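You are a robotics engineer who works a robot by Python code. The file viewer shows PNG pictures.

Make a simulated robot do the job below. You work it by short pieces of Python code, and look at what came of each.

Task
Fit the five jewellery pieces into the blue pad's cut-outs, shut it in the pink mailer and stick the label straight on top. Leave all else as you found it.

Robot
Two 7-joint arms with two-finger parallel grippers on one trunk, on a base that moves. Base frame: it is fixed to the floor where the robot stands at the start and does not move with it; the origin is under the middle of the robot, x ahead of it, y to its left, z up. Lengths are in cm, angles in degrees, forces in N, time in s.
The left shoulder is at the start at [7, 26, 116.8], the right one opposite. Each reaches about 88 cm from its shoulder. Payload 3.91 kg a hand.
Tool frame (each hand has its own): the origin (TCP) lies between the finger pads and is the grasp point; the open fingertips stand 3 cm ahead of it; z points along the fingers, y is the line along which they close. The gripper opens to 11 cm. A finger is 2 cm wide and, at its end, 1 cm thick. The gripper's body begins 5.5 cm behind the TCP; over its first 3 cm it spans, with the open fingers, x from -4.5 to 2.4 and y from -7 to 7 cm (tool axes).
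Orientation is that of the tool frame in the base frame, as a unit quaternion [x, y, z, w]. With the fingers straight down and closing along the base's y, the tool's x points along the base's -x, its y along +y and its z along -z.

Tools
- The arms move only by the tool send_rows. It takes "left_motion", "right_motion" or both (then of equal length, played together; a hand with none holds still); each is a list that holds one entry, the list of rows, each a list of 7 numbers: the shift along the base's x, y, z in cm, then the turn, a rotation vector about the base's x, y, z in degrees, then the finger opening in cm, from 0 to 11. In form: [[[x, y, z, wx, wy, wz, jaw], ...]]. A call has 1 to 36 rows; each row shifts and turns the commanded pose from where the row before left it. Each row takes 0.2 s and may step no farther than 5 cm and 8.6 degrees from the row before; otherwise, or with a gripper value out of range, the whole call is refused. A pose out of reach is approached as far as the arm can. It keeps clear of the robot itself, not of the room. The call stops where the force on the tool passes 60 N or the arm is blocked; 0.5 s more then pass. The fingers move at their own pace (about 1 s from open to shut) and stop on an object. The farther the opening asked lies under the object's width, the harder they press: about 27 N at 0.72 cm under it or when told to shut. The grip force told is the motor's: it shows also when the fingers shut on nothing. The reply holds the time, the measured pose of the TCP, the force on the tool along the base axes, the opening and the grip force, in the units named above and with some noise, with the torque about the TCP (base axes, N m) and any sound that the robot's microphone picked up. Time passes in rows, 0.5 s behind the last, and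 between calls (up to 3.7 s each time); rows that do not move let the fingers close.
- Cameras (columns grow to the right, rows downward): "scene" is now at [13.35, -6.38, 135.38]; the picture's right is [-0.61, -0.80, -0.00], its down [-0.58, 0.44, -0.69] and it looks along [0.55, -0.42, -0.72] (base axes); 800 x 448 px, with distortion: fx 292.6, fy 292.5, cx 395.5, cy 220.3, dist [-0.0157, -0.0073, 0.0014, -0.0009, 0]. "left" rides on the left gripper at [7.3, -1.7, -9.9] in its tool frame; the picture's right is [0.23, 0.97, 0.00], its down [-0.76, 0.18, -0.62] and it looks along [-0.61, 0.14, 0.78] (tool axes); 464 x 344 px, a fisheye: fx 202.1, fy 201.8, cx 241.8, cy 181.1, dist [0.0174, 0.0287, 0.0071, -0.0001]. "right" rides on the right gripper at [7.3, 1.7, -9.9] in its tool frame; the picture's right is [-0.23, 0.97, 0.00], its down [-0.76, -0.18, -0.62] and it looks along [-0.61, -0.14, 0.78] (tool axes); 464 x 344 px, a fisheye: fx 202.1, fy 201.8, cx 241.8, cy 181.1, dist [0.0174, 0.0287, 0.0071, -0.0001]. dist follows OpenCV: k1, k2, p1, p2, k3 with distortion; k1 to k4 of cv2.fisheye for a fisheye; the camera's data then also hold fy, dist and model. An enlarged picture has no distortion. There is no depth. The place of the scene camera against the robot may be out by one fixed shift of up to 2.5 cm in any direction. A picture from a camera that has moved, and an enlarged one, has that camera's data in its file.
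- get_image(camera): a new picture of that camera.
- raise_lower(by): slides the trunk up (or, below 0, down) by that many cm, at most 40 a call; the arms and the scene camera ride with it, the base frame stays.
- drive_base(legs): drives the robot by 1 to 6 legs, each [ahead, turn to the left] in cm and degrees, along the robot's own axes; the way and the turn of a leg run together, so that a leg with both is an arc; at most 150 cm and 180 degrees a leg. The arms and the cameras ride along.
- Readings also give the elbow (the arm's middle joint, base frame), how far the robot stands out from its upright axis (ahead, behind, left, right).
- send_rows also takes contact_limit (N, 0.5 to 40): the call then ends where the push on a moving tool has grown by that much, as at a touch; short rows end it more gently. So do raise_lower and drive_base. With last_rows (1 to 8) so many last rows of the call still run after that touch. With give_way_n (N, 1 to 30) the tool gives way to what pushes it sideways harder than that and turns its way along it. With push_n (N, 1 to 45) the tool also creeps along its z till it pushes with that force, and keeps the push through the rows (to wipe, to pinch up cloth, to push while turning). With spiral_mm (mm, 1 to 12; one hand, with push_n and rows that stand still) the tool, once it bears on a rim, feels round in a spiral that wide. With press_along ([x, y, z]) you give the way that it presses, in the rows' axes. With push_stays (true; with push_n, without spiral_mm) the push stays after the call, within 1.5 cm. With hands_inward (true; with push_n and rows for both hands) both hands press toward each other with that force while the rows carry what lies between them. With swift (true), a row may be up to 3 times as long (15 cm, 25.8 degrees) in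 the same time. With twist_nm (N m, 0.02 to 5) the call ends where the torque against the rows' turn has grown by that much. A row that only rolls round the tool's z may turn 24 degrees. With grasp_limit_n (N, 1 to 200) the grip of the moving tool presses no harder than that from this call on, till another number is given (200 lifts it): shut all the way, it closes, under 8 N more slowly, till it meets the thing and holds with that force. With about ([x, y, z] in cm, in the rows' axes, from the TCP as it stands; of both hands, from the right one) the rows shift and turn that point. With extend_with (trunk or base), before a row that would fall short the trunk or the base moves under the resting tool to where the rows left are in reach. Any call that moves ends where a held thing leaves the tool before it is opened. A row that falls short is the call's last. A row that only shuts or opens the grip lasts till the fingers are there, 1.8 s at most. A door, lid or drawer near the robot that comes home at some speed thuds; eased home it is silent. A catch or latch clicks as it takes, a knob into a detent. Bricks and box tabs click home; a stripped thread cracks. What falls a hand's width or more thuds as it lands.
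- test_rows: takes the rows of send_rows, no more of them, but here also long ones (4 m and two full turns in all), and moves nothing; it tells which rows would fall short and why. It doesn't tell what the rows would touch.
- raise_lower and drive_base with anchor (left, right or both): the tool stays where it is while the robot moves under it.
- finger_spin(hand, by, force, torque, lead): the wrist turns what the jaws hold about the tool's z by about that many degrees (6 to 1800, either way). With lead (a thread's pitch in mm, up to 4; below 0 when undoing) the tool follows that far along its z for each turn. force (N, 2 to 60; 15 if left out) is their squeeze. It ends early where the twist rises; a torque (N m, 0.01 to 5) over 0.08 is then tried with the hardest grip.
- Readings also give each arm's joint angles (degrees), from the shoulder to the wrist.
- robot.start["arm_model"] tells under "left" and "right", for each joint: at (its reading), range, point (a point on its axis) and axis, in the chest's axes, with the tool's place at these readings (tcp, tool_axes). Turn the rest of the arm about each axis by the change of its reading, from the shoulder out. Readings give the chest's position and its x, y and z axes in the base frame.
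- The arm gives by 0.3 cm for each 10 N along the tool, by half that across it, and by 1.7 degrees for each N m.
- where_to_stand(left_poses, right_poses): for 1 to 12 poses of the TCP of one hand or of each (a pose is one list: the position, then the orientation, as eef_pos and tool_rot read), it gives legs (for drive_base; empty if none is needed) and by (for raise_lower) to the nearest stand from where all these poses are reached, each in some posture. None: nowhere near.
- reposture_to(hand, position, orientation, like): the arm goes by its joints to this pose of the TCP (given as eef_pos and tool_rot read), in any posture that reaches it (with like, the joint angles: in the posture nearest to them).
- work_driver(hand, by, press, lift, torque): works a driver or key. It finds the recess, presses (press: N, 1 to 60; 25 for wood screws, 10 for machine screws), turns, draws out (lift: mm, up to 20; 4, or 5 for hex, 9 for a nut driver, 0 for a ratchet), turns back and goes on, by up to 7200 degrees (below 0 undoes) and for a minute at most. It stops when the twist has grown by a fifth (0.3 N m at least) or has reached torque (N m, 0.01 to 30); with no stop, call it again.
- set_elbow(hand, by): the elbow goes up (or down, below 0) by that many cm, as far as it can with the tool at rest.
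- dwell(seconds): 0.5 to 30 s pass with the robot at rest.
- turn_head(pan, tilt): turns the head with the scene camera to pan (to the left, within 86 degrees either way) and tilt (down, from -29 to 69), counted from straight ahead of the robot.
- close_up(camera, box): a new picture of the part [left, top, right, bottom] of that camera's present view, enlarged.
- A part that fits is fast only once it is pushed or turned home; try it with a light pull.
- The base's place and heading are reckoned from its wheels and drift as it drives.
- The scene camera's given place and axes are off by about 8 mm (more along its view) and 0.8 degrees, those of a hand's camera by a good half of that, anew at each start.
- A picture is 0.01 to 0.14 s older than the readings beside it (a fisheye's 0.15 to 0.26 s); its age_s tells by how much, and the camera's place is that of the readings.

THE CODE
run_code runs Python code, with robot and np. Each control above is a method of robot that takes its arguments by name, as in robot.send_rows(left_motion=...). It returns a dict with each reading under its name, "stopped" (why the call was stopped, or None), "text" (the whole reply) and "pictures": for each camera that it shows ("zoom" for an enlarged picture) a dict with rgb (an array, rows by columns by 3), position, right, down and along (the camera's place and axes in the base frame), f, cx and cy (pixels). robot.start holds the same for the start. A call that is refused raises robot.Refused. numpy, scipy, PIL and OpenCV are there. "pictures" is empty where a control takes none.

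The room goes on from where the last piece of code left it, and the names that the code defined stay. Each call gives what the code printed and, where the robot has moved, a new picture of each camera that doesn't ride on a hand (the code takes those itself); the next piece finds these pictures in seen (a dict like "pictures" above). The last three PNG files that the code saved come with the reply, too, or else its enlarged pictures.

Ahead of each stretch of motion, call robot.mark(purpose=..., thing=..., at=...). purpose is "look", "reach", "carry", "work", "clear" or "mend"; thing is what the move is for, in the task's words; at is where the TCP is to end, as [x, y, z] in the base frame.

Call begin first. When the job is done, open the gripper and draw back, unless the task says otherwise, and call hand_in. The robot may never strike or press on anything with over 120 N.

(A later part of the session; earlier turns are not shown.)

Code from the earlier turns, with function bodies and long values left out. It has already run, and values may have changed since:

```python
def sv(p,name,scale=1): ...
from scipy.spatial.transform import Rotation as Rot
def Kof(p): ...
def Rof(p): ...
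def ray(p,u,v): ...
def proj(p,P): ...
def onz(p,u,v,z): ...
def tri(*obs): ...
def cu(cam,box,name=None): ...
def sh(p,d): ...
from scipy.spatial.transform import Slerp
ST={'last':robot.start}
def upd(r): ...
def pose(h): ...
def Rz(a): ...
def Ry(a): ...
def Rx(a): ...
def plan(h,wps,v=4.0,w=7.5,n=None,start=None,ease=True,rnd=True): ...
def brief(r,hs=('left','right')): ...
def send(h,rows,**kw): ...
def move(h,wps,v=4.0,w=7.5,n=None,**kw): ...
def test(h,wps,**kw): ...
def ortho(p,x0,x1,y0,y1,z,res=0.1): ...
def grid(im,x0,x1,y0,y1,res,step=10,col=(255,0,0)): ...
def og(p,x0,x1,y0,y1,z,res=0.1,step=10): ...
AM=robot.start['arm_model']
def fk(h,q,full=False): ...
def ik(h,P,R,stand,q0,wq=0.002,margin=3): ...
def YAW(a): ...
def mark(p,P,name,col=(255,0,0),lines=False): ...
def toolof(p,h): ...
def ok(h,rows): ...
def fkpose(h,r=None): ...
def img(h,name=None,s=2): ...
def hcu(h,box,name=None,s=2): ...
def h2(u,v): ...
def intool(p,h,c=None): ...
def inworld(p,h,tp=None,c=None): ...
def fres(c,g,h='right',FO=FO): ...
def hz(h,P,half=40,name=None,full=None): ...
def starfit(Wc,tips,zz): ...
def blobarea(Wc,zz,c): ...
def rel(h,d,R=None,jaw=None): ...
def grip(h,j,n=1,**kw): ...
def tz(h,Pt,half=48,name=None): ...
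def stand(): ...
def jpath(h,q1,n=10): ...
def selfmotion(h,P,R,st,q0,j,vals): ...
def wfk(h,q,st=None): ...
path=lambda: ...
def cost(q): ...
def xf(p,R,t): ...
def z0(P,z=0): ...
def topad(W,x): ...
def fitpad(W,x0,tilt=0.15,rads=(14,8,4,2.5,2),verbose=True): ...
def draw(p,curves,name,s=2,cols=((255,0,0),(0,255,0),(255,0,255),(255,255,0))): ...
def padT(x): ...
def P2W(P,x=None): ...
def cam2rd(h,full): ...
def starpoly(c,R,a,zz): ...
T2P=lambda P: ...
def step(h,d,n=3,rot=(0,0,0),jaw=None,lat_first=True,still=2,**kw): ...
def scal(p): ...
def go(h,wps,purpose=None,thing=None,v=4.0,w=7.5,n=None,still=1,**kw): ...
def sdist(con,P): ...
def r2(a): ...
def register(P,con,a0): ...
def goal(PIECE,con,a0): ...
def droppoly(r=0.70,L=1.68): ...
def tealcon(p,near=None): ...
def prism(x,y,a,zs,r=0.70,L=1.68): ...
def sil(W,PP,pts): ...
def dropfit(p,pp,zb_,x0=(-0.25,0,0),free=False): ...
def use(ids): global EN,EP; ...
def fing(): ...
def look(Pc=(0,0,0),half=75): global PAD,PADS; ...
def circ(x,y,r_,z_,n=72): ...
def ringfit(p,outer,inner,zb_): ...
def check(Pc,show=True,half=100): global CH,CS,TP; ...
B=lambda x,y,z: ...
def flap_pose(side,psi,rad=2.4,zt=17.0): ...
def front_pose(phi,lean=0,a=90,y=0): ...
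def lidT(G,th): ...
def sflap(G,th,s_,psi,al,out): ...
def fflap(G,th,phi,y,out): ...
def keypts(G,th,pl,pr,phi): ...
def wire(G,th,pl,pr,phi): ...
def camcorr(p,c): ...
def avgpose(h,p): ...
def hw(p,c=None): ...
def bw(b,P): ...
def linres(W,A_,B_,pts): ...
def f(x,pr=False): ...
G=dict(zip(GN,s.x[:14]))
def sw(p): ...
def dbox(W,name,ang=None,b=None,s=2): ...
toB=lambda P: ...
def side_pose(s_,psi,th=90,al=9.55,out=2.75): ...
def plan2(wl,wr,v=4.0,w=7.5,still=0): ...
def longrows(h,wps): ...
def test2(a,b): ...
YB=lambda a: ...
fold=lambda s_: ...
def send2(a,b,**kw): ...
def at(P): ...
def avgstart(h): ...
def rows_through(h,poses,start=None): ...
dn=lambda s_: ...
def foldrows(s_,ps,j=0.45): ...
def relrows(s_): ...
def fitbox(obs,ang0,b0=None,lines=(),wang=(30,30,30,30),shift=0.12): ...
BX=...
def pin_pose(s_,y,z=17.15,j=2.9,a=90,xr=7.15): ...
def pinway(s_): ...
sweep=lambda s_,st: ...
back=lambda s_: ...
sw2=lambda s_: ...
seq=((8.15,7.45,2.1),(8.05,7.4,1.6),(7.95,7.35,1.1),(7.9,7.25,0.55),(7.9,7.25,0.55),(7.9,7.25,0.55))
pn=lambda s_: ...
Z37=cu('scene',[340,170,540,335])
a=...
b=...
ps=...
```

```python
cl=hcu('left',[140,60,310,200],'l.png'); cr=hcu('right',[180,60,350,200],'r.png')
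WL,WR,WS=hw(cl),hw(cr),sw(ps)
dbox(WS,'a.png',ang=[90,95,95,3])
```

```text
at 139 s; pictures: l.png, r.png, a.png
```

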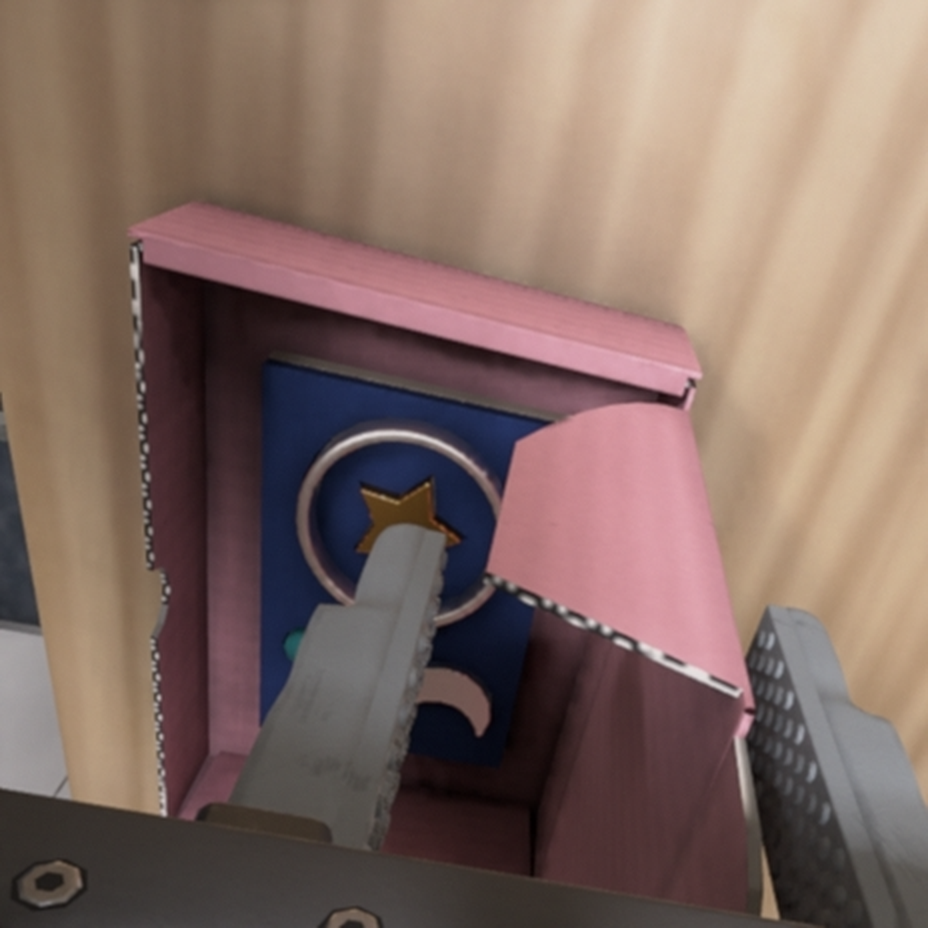

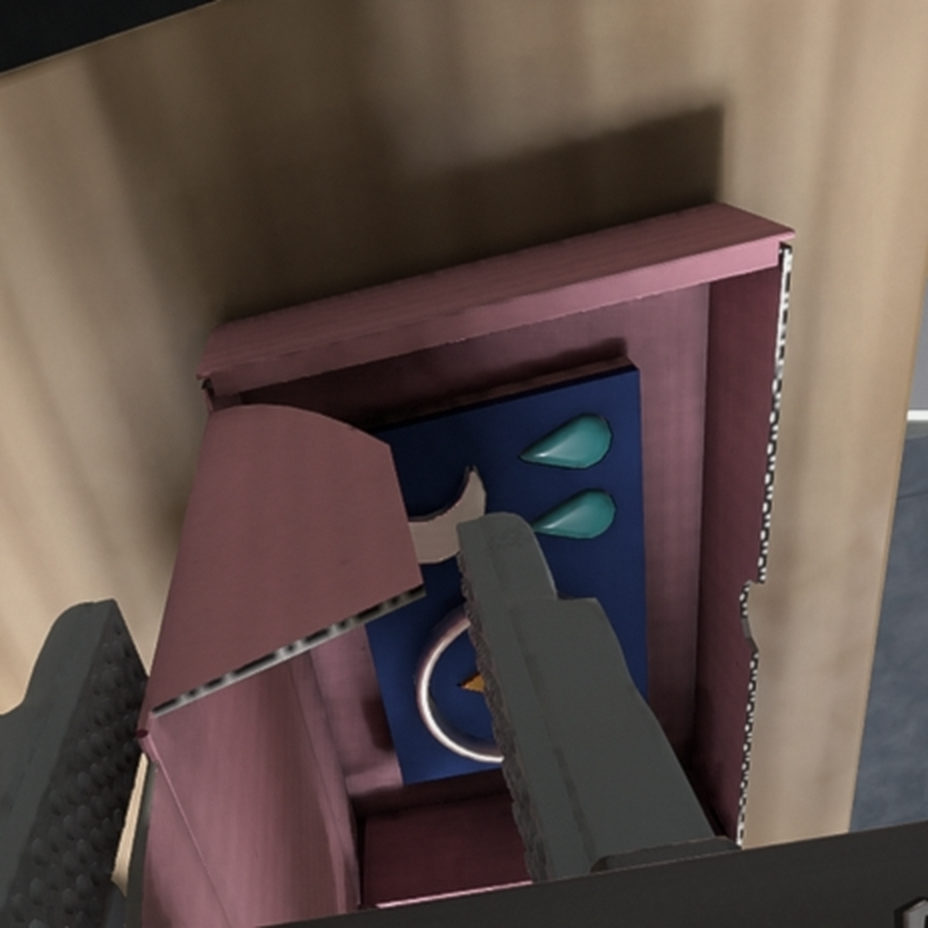

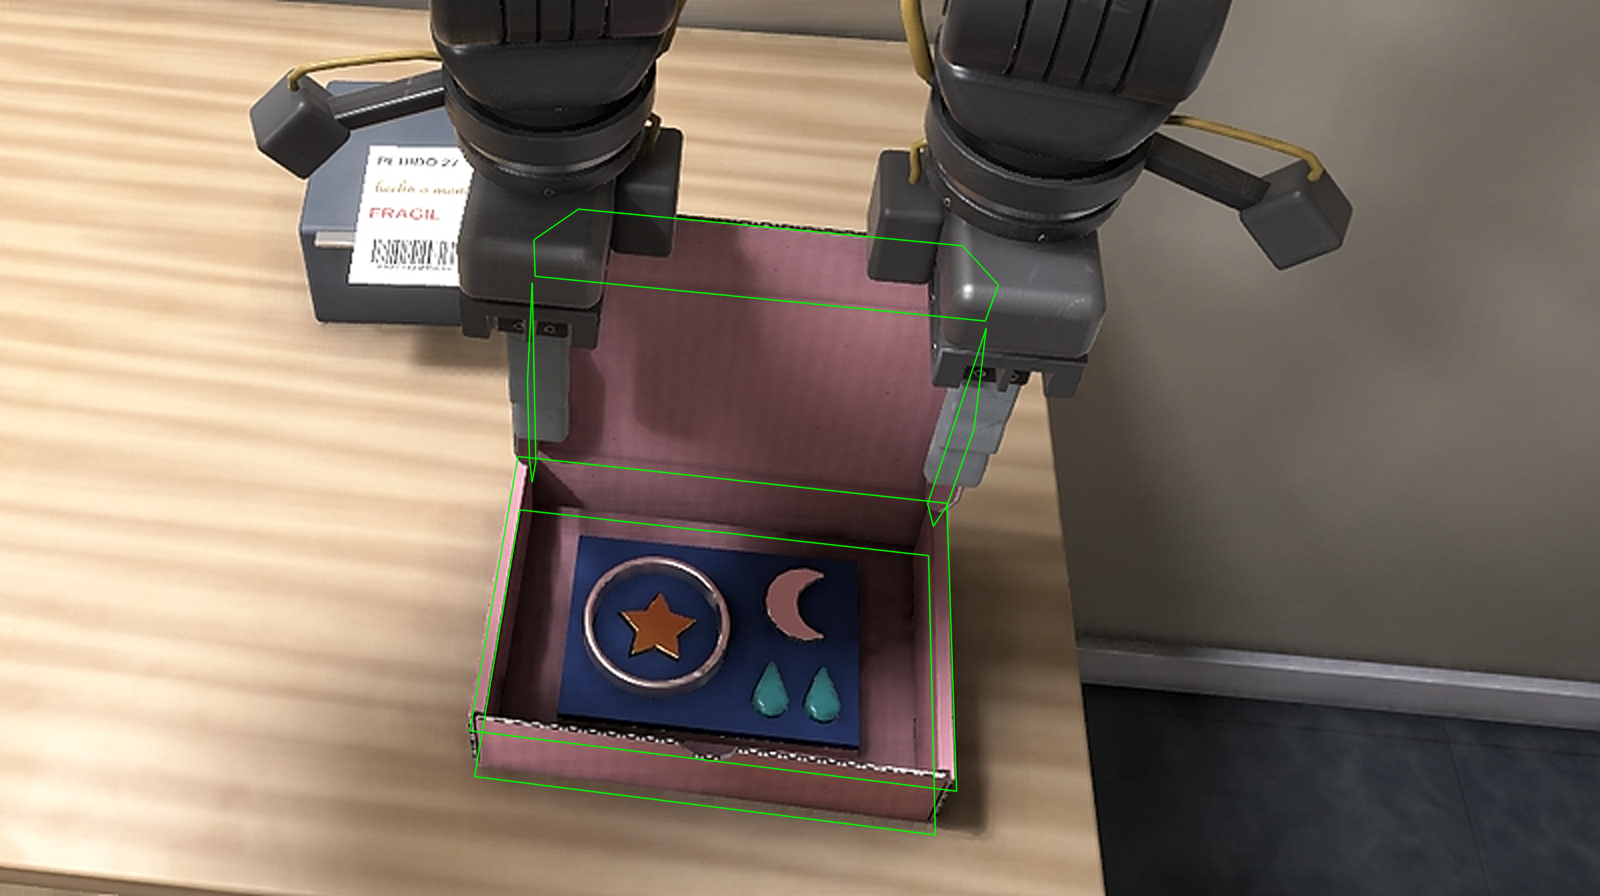

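```python
obs=[(WL,{'FLt':(129,232),'FLb':(192,201),'BLt':(701,376),'BLb':(683,328),'tipL':(487,576),'kneeL':(517,442),'rootL':(741,692),'lidL':(750,711)}),
(WR,{'FRt':(795,233),'FRb':(719,202),'BRt':(197,376),'BRb':(216,327),'tipR':(424,589),'kneeR':(389,446),'rootR':(153,711),'lidR':(143,733)}),
(WS,{'FLt':(468,712),'FRt':(955,773),'FRb':(935,822),'FLb':(473,765),('ffL','ffR'):[(690,216),(850,232)],('lidL','lidR'):[(660,283),(900,307)]})]
BX,ANG=fitbox(obs,np.array([90,90,90,3.]))
dbox(WS,'a.png');dbox(WL,'l.png');dbox(WR,'r.png')
```

```text
{'FLt': [0.7, -0.4], 'FLb': [2.6, 0.1], 'BLt': [-0.8, -1.1], 'BLb': [-0.2, -1.0], 'tipL': [0.1, -0.7], 'kneeL': [0.0, 1.0], 'rootL': [0.9, -0.1], 'lidL': [-2.9, 1.9]}
{'FRt': [-1.5, -0.7], 'FRb': [0.2, -0.9], 'BRt': [1.0, -1.7], 'BRb': [0.4, -1.9], 'tipR': [-0.8, -0.4], 'kneeR': [-0.1, 0.7], 'rootR': [-0.9, 0.7], 'lidR': [3.2, 2.2]}
{'FLt': [0.7, 1.3], 'FRt': [-0.9, 1.8], 'FRb': [-1.4, -0.6], 'FLb': [0.5, -2.0]}
('ffL', 'ffR') [ 0.05 -0.05]
('lidL', 'lidR') [-0.15  0.18]
box [ 71.1  -38.17   2.71] ang [88.4  87.37 86.86  2.91] cam [ 0.03 -0.02 -0.06 -0.01 -0.04  0.07 -0.02  0.06 -0.05]
at 139 s; pictures: a.png, l.png, r.png
```

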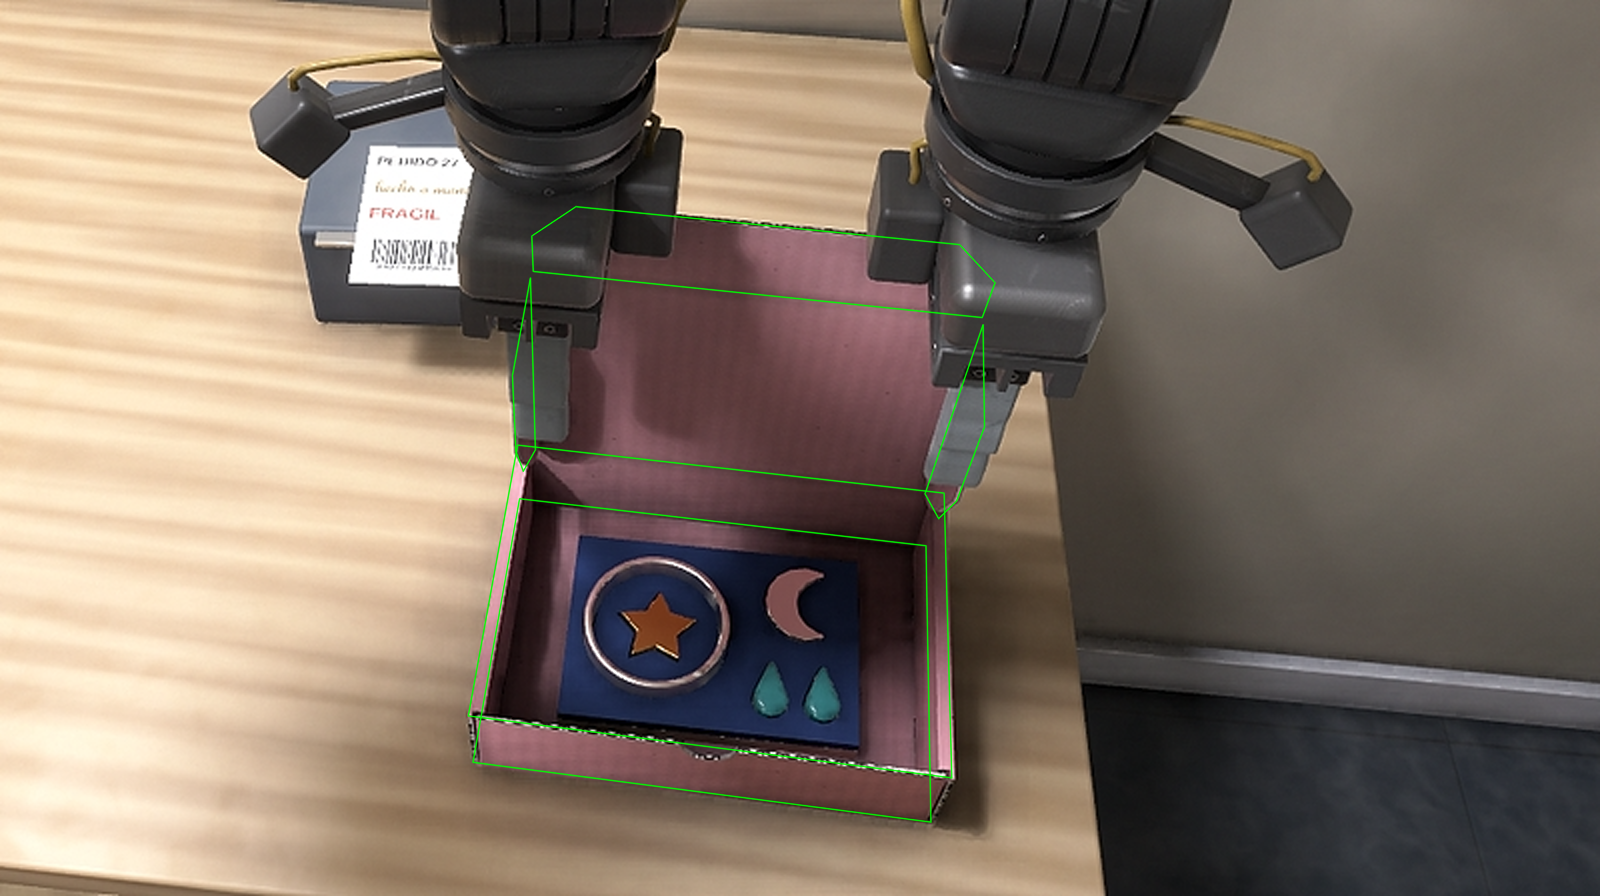

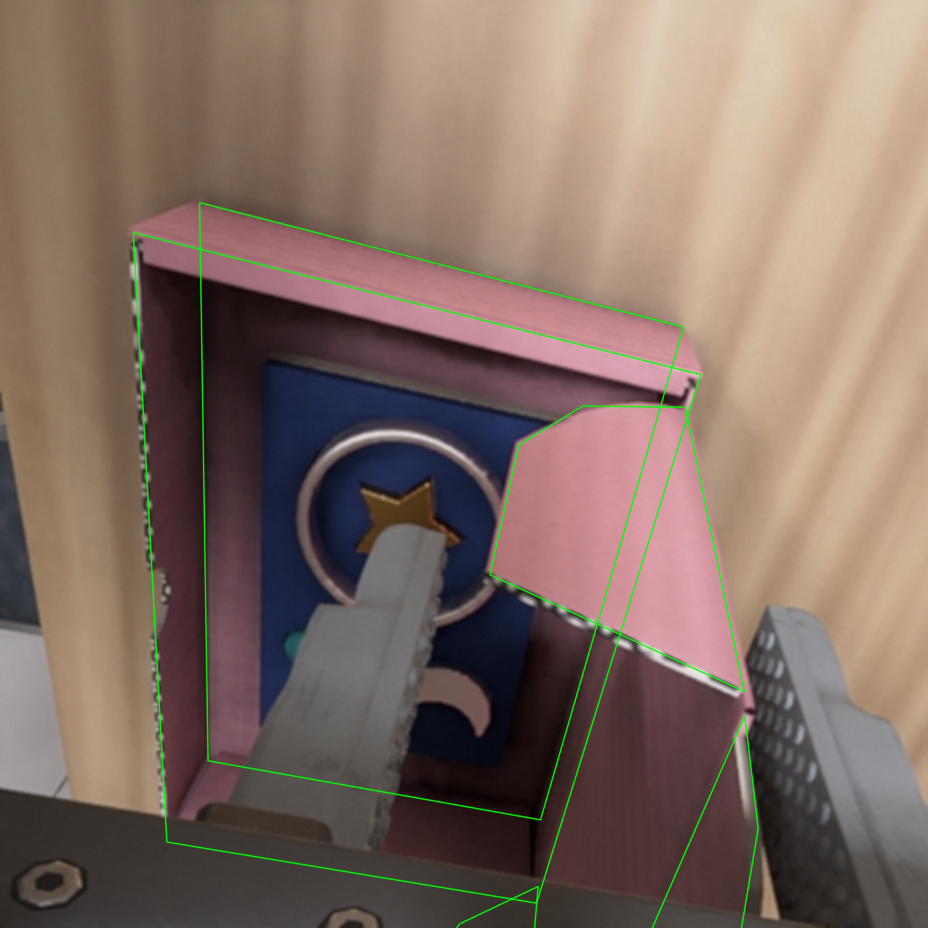

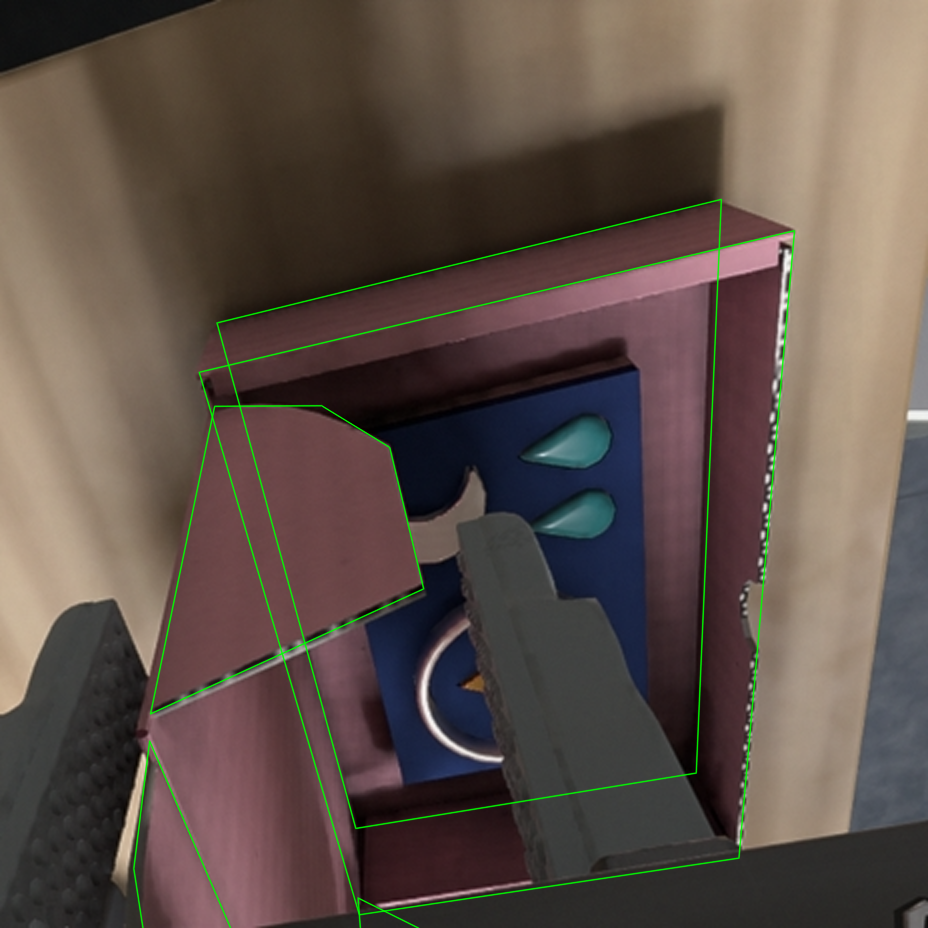

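```python
def RB(): return Rz(BX[2])
def ff_pose(a,beta,y0=3.5,r0=1.05,j=0.6,gf=0.05,th=90,back=0):
    """left hand straddling the front flap; a = pitch from vertical"""
    Rb=Ry(-a)*Rx(-beta)*YAW(90); z=Rb.apply([0,0,1])
    c=fflap(G,th,0,y0,0); u=Ry(-a).apply([0,0,1]); n=Ry(-a).apply([-1,0,0])
    tip=c+r0*u+(gf-j/2)*n-back*z
    return bw(BX,tip-3*z),RB()*Rb,j
def tip_pose(tip,a,beta,j):
    Rb=Rz(-beta)*Ry(-a)*YAW(90); z=Rb.apply([0,0,1]); return bw(BX,np.array(tip,float)-3*z),RB()*Rb,j
print((Ry(-90)*Rx(-30)*YAW(90)).as_matrix().round(2))
st=stand(); print(st)
for beta in (0,20,30,45):
    print('beta',beta)
    q=np.array(ST['last']['left_joint angles'])
    poses=[ff_pose(a,beta) for a in (0,30,60,90)]+[ff_pose(90,beta,back=5),tip_pose([-3,10.2,4.7],55,beta,0),tip_pose([16,14,6],68,beta,0),tip_pose([-2.5,0,5.5],68,beta,0)]
    for P,R,j in poses:
        q,e,el=ik('left',P,R,st,q); print('  ',P.round(1),q.round(0),round(e,2),el.round(0))
    rows=rows_through('left',[(P+[0,3,0],R,j) for P,R,j in poses[:1]]+poses)
    print(robot.test_rows(left_motion=[rows])['text'])
```

```text
[[ 0.5   0.    0.87]
 [ 0.87 -0.   -0.5 ]
 [ 0.    1.   -0.  ]]
(22.25, -41.01, np.float64(4.2150205946997845), 128.88)
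beta 0
   [ 77.7 -34.4 101.7] [  99.   -1. -109.   76.  -74.   13.   75.] 0.0 [ 65. -15. 134.]
   [ 75.6 -34.4 101.3] [ 100.    1. -112.  105.  -73.  -25.  102.] 0.0 [ 65. -14. 134.]
   [ 74.1 -34.5  99.9] [ 103.  -20. -137.  114.  -81.  -51.  146.] 1.14 [ 63. -27. 135.]
   [ 73.4 -34.6  97.9] [  84.   -5. -144.  108.   -1. -112.   55.] 1.16 [ 65. -17. 122.]
   [ 68.4 -34.8  97.9] [  85.   -5. -144.  116.   -1. -112.   55.] 3.66 [ 65. -17. 123.]
   [ 65.2 -28.2  86.4] [  70.   13. -136.  118.    5.  -97.   39.] 0.0 [ 61.  -6. 114.]
   [ 83.6 -23.6  87.1] [  78.   12. -144.   90.   18.  -74.   34.] 0.0 [ 63.  -6. 119.]
   [ 65.8 -38.4  86.6] [  68.   -7. -143.  103.   16. -107.   37.] 0.0 [ 61. -19. 113.]
left hand would fall short: row 5, 6, 7, 8 (row 5: joint 2, 5 at its end (1 is at the shoulder); short by 2.2 cm and 32.0 degrees; another posture of the arm reaches the last pose; with extend_with the robot looks for a place from which the rows are in reach)
beta 20
   [ 77.6 -33.3 101.5] [  94.   15. -102.   87.  -60.   11.   73.] 0.0 [ 64.  -5. 131.]
   [ 75.7 -33.4 101.1] [  92.   20. -104.  112.  -53.  -31.   77.] 0.0 [ 63.  -2. 129.]
   [ 74.2 -33.5  99.8] [ 100.    6. -144.  122.   -1.  -73.   60.] 0.02 [ 65.  -9. 133.]
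   [ 73.5 -33.5  97.9] [  85.   -4. -144.  110.  -51. -112.  101.] 0.01 [ 65. -16. 123.]
   [ 68.8 -32.   97.9] [  86.   -2. -144.  121.  -42. -112.   90.] 2.08 [ 65. -15. 124.]
   [ 65.3 -27.4  86.4] [  77.   -2. -144.  118.  -81.  -90.  126.] 0.14 [ 64. -15. 118.]
   [ 83.8 -22.6  87.1] [  74.   22. -144.   89.   42.  -46.    4.] 0.01 [ 60.   0. 117.]
   [ 65.9 -37.5  86.6] [  36.   14. -113.  104.   81.  -49.  -73.] 0.01 [48. -7. 98.]
left hand would fall short: row 5 (row 5: the arm can't take that pose from this posture; short by 1.9 cm and 29.0 degrees; another posture of the arm reaches the last pose; with extend_with the robot looks for a place from which the rows are in reach)
beta 30
   [ 77.6 -32.9 101.3] [ 90.  21. -99.  90. -53.  11.  69.] 0.0 [ 63.  -1. 128.]
   [ 75.8 -32.9 101. ] [  86.   28. -101.  113.  -41.  -28.   62.] 0.0 [ 61.   3. 126.]
   [ 74.3 -33.   99.7] [  67.   33. -106.  121.   15.  -56.   -3.] 0.01 [ 56.   6. 115.]
   [ 73.7 -33.   97.9] [  44.   28. -105.  110.   61.  -27.  -59.] 0.0 [ 50.   2. 103.]
   [ 69.3 -30.7  97.9] [  40.   32. -107.  117.   66.  -24.  -67.] 0.0 [ 47.   5. 103.]
   [ 65.4 -27.   86.4] [  46.   39. -111.  119.   38.  -51.  -43.] 0.0 [ 48.   8. 106.]
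   [ 83.9 -22.2  87.1] [  55.   36. -104.   88.   23.  -23.  -21.] 0.0 [ 52.   7. 110.]
   [ 66.1 -37.   86.6] [  34.   23. -105.  108.   57.  -42.  -64.] 0.0 [46. -1. 99.]
every row is in reach
beta 45
   [ 77.6 -32.2 100.8] [ 83.  29. -95.  91. -42.  16.  63.] 0.0 [ 60.   4. 124.]
   [ 76.  -32.3 100.5] [ 77.  36. -96. 110. -26. -15.  44.] 0.0 [ 57.   8. 121.]
   [ 74.7 -32.4  99.5] [ 61.  40. -97. 116.   7. -30.  -3.] 0.0 [ 53.   9. 113.]
   [ 74.2 -32.4  97.9] [ 46.  36. -98. 108.  37. -13. -45.] 0.0 [ 49.   7. 106.]
   [ 70.5 -29.   97.9] [ 43.  42. -99. 114.  40. -11. -49.] 0.0 [ 46.  10. 107.]
   [ 65.8 -26.5  86.4] [  50.   45. -106.  117.   14.  -35.  -34.] 0.0 [ 47.  12. 110.]
   [ 84.4 -21.6  87.1] [  56.   38. -100.   82.   12.   -2.  -23.] 0.0 [ 52.   8. 111.]
   [ 66.5 -36.4  86.6] [  40.   31. -103.  109.   32.  -31.  -49.] 0.0 [ 47.   4. 102.]
every row is in reach
at 139 s; pictures: scene
```

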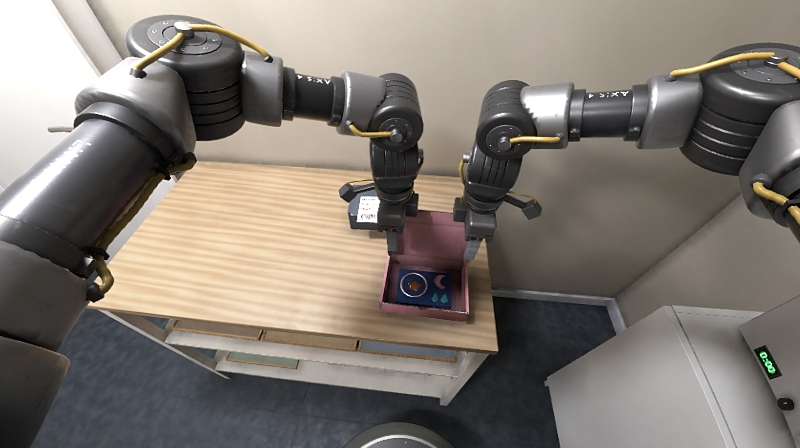

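```python
def cr_pose(th,phi,r=2.75,p=15,j=5.6,y=-2.5,lift=0,t=0.85):
    e=np.radians(phi-th); no=np.array([-np.sin(e),0,np.cos(e)])
    Rb=Ry(-p)*YAW(-90); z=Rb.apply([0,0,1]); c=Ry(-p).apply([1,0,0])
    E=fflap(G,th,phi,y,r)+0.09*no if phi-th>=p else fflap(G,th,phi,y,r+t)+0.09*no+t*c
    return bw(BX,E+lift*no+j/2*c-3*z),RB()*Rb,j
BETA=40
def FP(a,**k):
    d=dict(y0=3.0,r0=1.2,j=0.7,gf=0.08+0.12*a/90,th=89.5+4.5*a/90); d.update(k); return ff_pose(a,BETA,**d)
pl0,Rl0=pose('left'); pr0,Rr0=pose('right'); print(toB(pl0),toB(pr0))
# left: up and inward, then close round the flap
P1,R1,_=FP(4,j=2.2,gf=1.5)
sl=Slerp([0,1],Rot.concatenate([Rl0,R1])); L=[]
for s_,j in zip((0.1,0.28,0.47,0.66,0.85,1.0),(5.3,5.3,4.9,4.2,3.2,2.2)):
    b=toB(pl0)*(1-s_)+toB(P1)*s_; xr=(toB(pl0)[0]+2.65)*(1-s_)+(toB(P1)[0]+1.1)*s_; b[0]=xr-j/2
    L.append((bw(BX,b),sl(s_),j))
L+=[FP(6,j=1.3,gf=0.65),FP(8,gf=0.15),FP(10.5)]+[FP(a) for a in (14,18.5,23.5,28.5,33.5,38.5,43.5,48.5,53,57.5,62,66.5,71,75.5,80,84,87.5,90)]
n=len(L); b0=toB(pr0); Ph,Rh,_=cr_pose(94,88,lift=1.0); bh=toB(Ph); print(n,bh)
from scipy.interpolate import PchipInterpolator as PC
ts=np.arange(1,n+1)
zz=PC([0,2,8,12,19,n],[b0[2],b0[2]+1.3,25.8,27.0,26.0,bh[2]])(ts); ss=PC([-1,0,8,22,n,n+1],[0,0,0,1,1,1])(ts)
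sr=Slerp([0,1],Rot.concatenate([Rr0,Rh]))
Rr=[(bw(BX,[*(b0[:2]*(1-s_)+bh[:2]*s_),z_]),sr(min(1,max(0,s_))),5.3 if s_<0.5 else 5.6) for s_,z_ in zip(ss,zz)]
a=rows_through('left',L,start=(pl0,Rl0)); b=rows_through('right',Rr,start=(pr0,Rr0))
for i in range(n): print(i,toB(L[i][0]+3*L[i][1].apply([0,0,1])).round(1),L[i][2],np.linalg.norm(a[i][3:6]).round(1),'|',toB(Rr[i][0]+Rr[i][1].apply([0,3.3,3])).round(1),toB(Rr[i][0]+Rr[i][1].apply([0,-3.3,3])).round(1))
print(test2(a,b))
```

```text
[ 4.38  7.67 17.09] [ 4.51 -8.11 17.1 ]
27 [ 6.71 -2.5  22.94]
0 [ 4.4  7.2 14.5] 5.3 4.0 | [ 1.2 -8.2 14.7] [ 7.8 -8.1 14.7]
1 [ 4.4  6.3 15.3] 5.3 7.2 | [ 1.2 -8.2 15.4] [ 7.8 -8.1 15.4]
2 [ 4.6  5.4 16.1] 4.9 7.6 | [ 1.2 -8.2 16.5] [ 7.8 -8.1 16.4]
3 [ 5.   4.5 17.1] 4.2 7.6 | [ 1.2 -8.2 17.8] [ 7.8 -8.1 17.8]
4 [ 5.5  3.7 18. ] 3.2 7.6 | [ 1.2 -8.2 19.4] [ 7.8 -8.1 19.4]
5 [ 6.   3.  18.8] 2.2 6.0 | [ 1.2 -8.2 20.8] [ 7.8 -8.1 20.8]
6 [ 6.3  3.  18.9] 1.3 2.0 | [ 1.2 -8.2 22. ] [ 7.8 -8.1 22. ]
7 [ 6.5  3.  18.9] 0.7 2.0 | [ 1.2 -8.2 22.8] [ 7.8 -8.1 22.8]
8 [ 6.6  3.  18.9] 0.7 2.5 | [ 1.3 -8.1 23.2] [ 7.9 -8.  23.3]
9 [ 6.5  3.  18.9] 0.7 3.5 | [ 1.4 -7.8 23.6] [ 8.  -7.8 23.7]
10 [ 6.5  3.  18.9] 0.7 4.5 | [ 1.6 -7.5 23.8] [ 8.2 -7.4 24. ]
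11 [ 6.4  3.  18.9] 0.7 5.0 | [ 1.8 -7.  23.8] [ 8.4 -7.  24.2]
12 [ 6.4  3.  18.8] 0.7 5.0 | [ 2.1 -6.5 23.7] [ 8.7 -6.5 24.2]
13 [ 6.3  3.  18.8] 0.7 5.0 | [ 2.4 -5.9 23.6] [ 9.  -5.9 24.2]
14 [ 6.3  3.  18.7] 0.7 5.0 | [ 2.7 -5.3 23.4] [ 9.3 -5.3 24.2]
15 [ 6.2  3.  18.7] 0.7 5.0 | [ 3.1 -4.7 23.1] [ 9.6 -4.7 24.2]
16 [ 6.2  3.  18.6] 0.7 5.0 | [ 3.4 -4.1 22.9] [ 9.9 -4.1 24.1]
17 [ 6.2  3.  18.5] 0.7 4.5 | [ 3.7 -3.6 22.6] [10.1 -3.6 24. ]
18 [ 6.2  3.  18.5] 0.7 4.5 | [ 3.9 -3.2 22.3] [10.4 -3.2 23.8]
19 [ 6.1  3.  18.4] 0.7 4.5 | [ 4.1 -2.8 22.1] [10.5 -2.8 23.7]
20 [ 6.1  3.  18.3] 0.7 4.5 | [ 4.3 -2.6 21.7] [10.6 -2.6 23.4]
21 [ 6.1  3.  18.2] 0.7 4.5 | [ 4.3 -2.5 21.4] [10.7 -2.5 23.1]
22 [ 6.1  3.  18.1] 0.7 4.5 | [ 4.3 -2.5 21. ] [10.7 -2.5 22.7]
23 [ 6.2  3.  18. ] 0.7 4.5 | [ 4.3 -2.5 20.6] [10.7 -2.5 22.3]
24 [ 6.2  3.  17.9] 0.7 4.0 | [ 4.3 -2.5 20.2] [10.7 -2.5 21.9]
25 [ 6.2  3.  17.8] 0.7 3.5 | [ 4.3 -2.5 19.7] [10.7 -2.5 21.4]
26 [ 6.2  3.  17.8] 0.7 2.5 | [ 4.3 -2.5 19.2] [10.7 -2.5 20.9]
every row is in reach
True
at 139 s; pictures: scene
```

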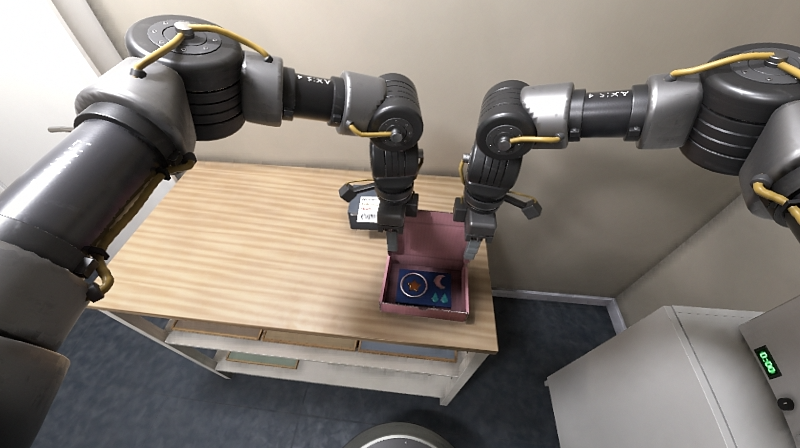

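```python
robot.mark(purpose='reach',thing='front flap of the pink mailer',at=at(L[6][0]))
r=send2(a[:7],b[:7])
ps=cu('scene',[340,170,540,335]); WS=sw(ps); dbox(WS,'a.png')
pl=img('left','l.png'); pr=img('right','r.png')
print(pose('left')[0]-L[6][0],pose('right')[0]-Rr[6][0])
```

```text
t 141.6 stopped: None
  left [76.97, -33.0, 101.23] [0.661, 0.667, -0.202, 0.279] F [0.2, 0.4, 0.5] T [-0.01, 0.02, -0.01] jaw 2.05 0.1 q [85.3, 28.3, -97.4, 96.5, -42.3, 6.7, 64.9] elb [60.78, 3.0, 125.89]
  right [75.99, -45.93, 104.89] [0.727, -0.686, 0.001, 0.002] F [-0.2, 0.0, -0.1] T [0.0, -0.02, 0.02] jaw 5.28 0.1 q [106.7, 9.5, -112.7, 93.3, -69.4, 15.3, 84.2] elb [67.68, -67.25, 138.59]
  > left joints allow a turn about the tool's z of: [250.0, -120.0]
  > right joints allow a turn about the tool's z of: [90.0, -270.0]
[ 0.   -0.04  0.09] [ 0.    0.12 -0.15]
at 142 s; pictures: scene, a.png, l.png, r.png
```

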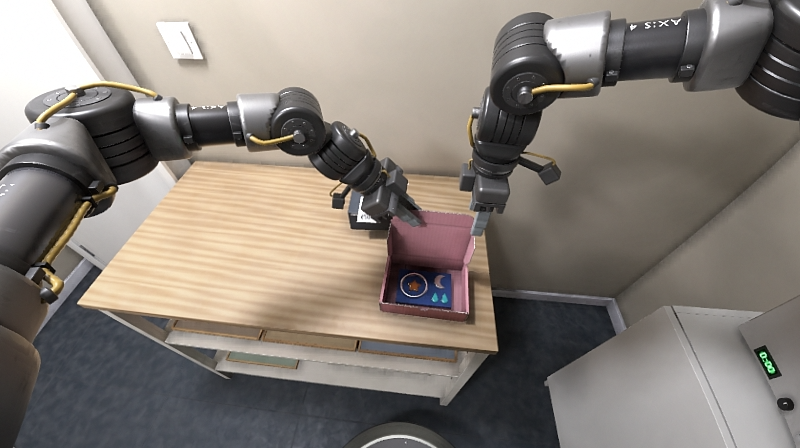

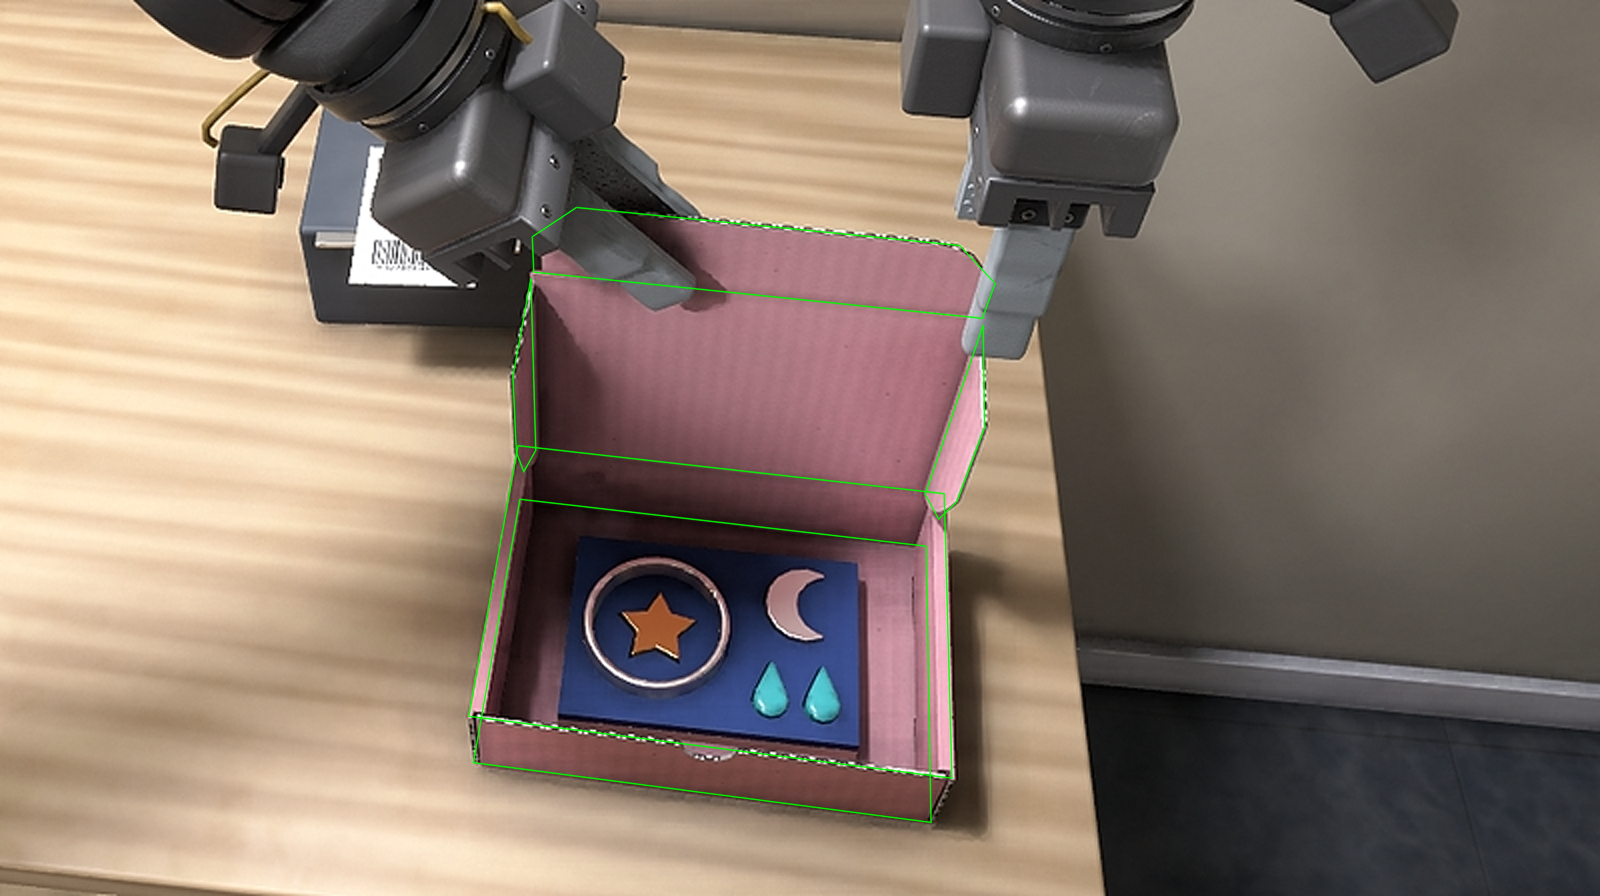

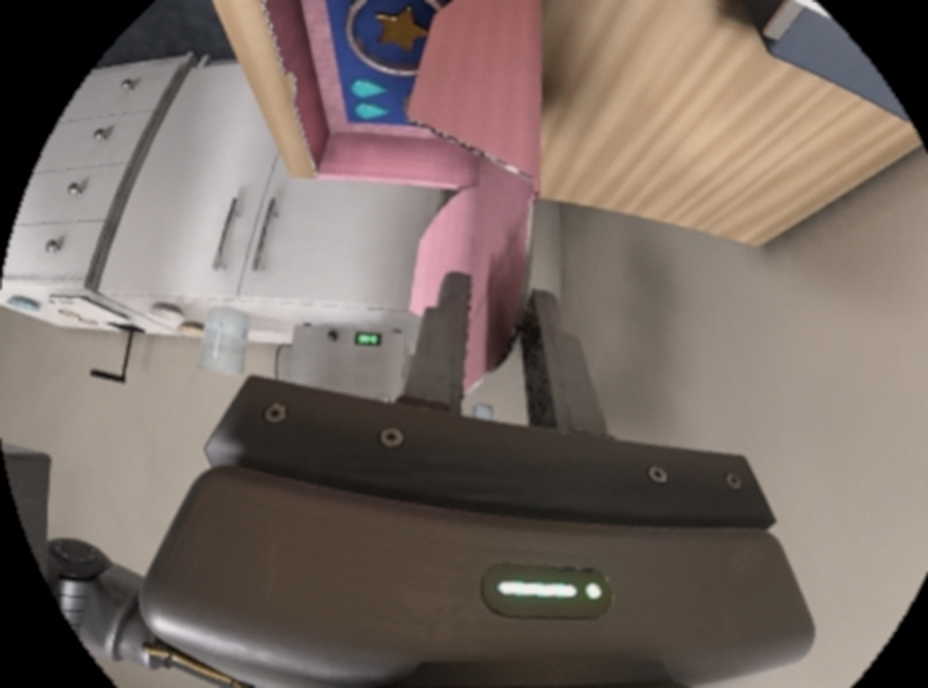

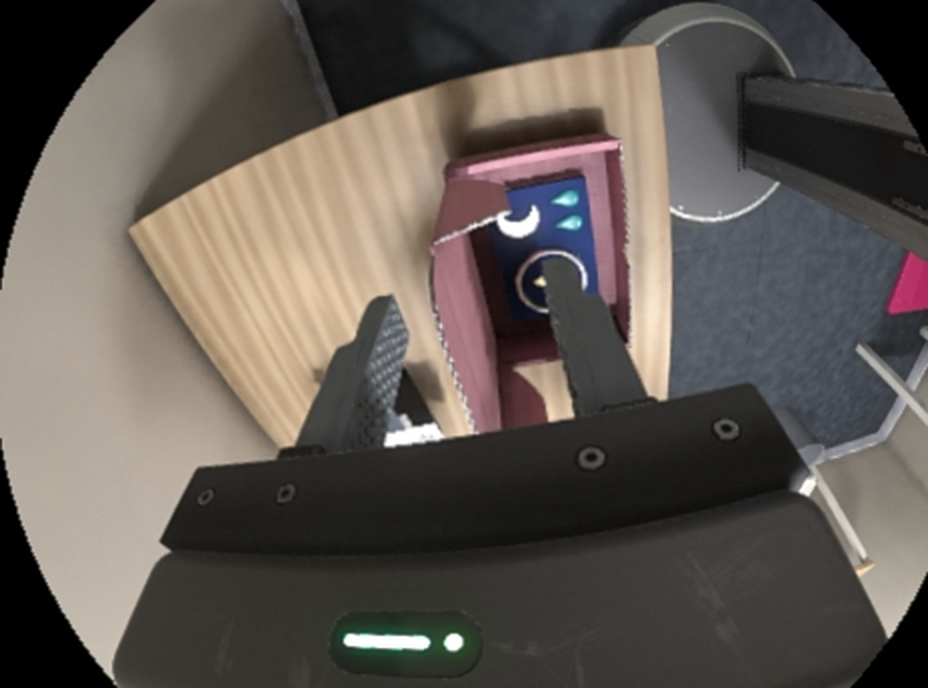

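```python
z=robot.get_image(camera='left'); print(z['text'])
cl=hcu('left',[190,70,330,230]); WL=hw(cl)
P,R=pose('left')
def fingers(P,R,j):
    out=[]
    for s_ in (1,-1):
        out.append(P+R.apply([[1,s_*j/2,-2],[1,s_*j/2,3],[-1,s_*j/2,3],[-1,s_*j/2,-2]])); out.append(P+R.apply([[1,s_*j/2,3],[1,s_*(j/2+1),3],[1,s_*(j/2+1),1]]))
    return out
draw(WL,[fingers(P,R,2.05),[bw(BX,c) for c in wire(G,*ANG)]],'l.png',2)
```

```text
taken
at 142 s; pictures: l.png
```

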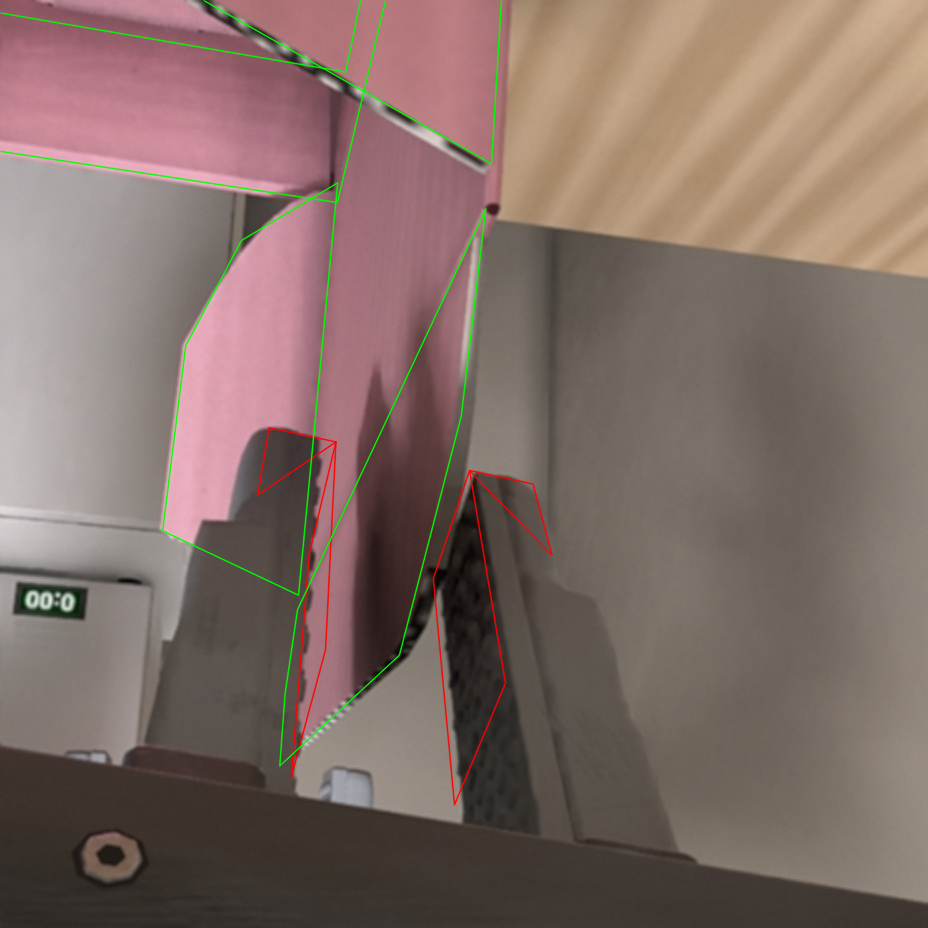

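```python
a=rows_through('left',L[7:],start=avgstart('left')); b=rows_through('right',Rr[7:],start=avgstart('right'))
if test2(a,b):
    robot.mark(purpose='work',thing='front flap of the pink mailer',at=at(L[-1][0]))
    r=send2(a,b,grasp_limit_n=200)
    ps=cu('scene',[340,170,540,335]); WS=sw(ps); dbox(WS,'a.png',ang=[94,87,87,88])
    cl=hcu('left',[150,20,370,230]); WL=hw(cl); dbox(WL,'l.png',ang=[94,87,87,88])
    cr=hcu('right',[160,20,370,220]); WR=hw(cr); dbox(WR,'r.png',ang=[94,87,87,88])
    print(pose('left')[0]-L[-1][0],pose('right')[0]-Rr[-1][0])
```

```text
every row is in reach
t 144.5 stopped: stopped in row 11 (left hand): the held thing left the tool; the commanded pose is now the measured one
  left [75.37, -33.14, 100.05] [0.692, 0.518, 0.073, 0.498] F [0.2, 0.6, 0.1] T [-0.04, 0.05, -0.01] jaw 0.75 2.2 q [70.3, 36.3, -99.3, 116.5, -8.3, -36.5, 19.8] elb [55.99, 7.71, 117.8]
  right [77.41, -41.97, 106.47] [0.72, -0.688, 0.064, -0.071] F [0.1, 0.2, -0.9] T [0.03, 0.03, 0.02] jaw 5.59 0.2 q [108.0, 5.1, -111.2, 94.5, -69.1, 5.4, 90.7] elb [67.36, -64.3, 139.54]
  > left joints allow a turn about the tool's z of: [200.0, -160.0]
  > right joints allow a turn about the tool's z of: [80.0, -270.0]
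  > stopped in row 11 (left hand): the held thing left the tool; the commanded pose is now the measured one
[ 0.58 -0.08  2.27] [-0.51 -1.62  3.53]
at 145 s; pictures: scene, a.png, l.png, r.png
```

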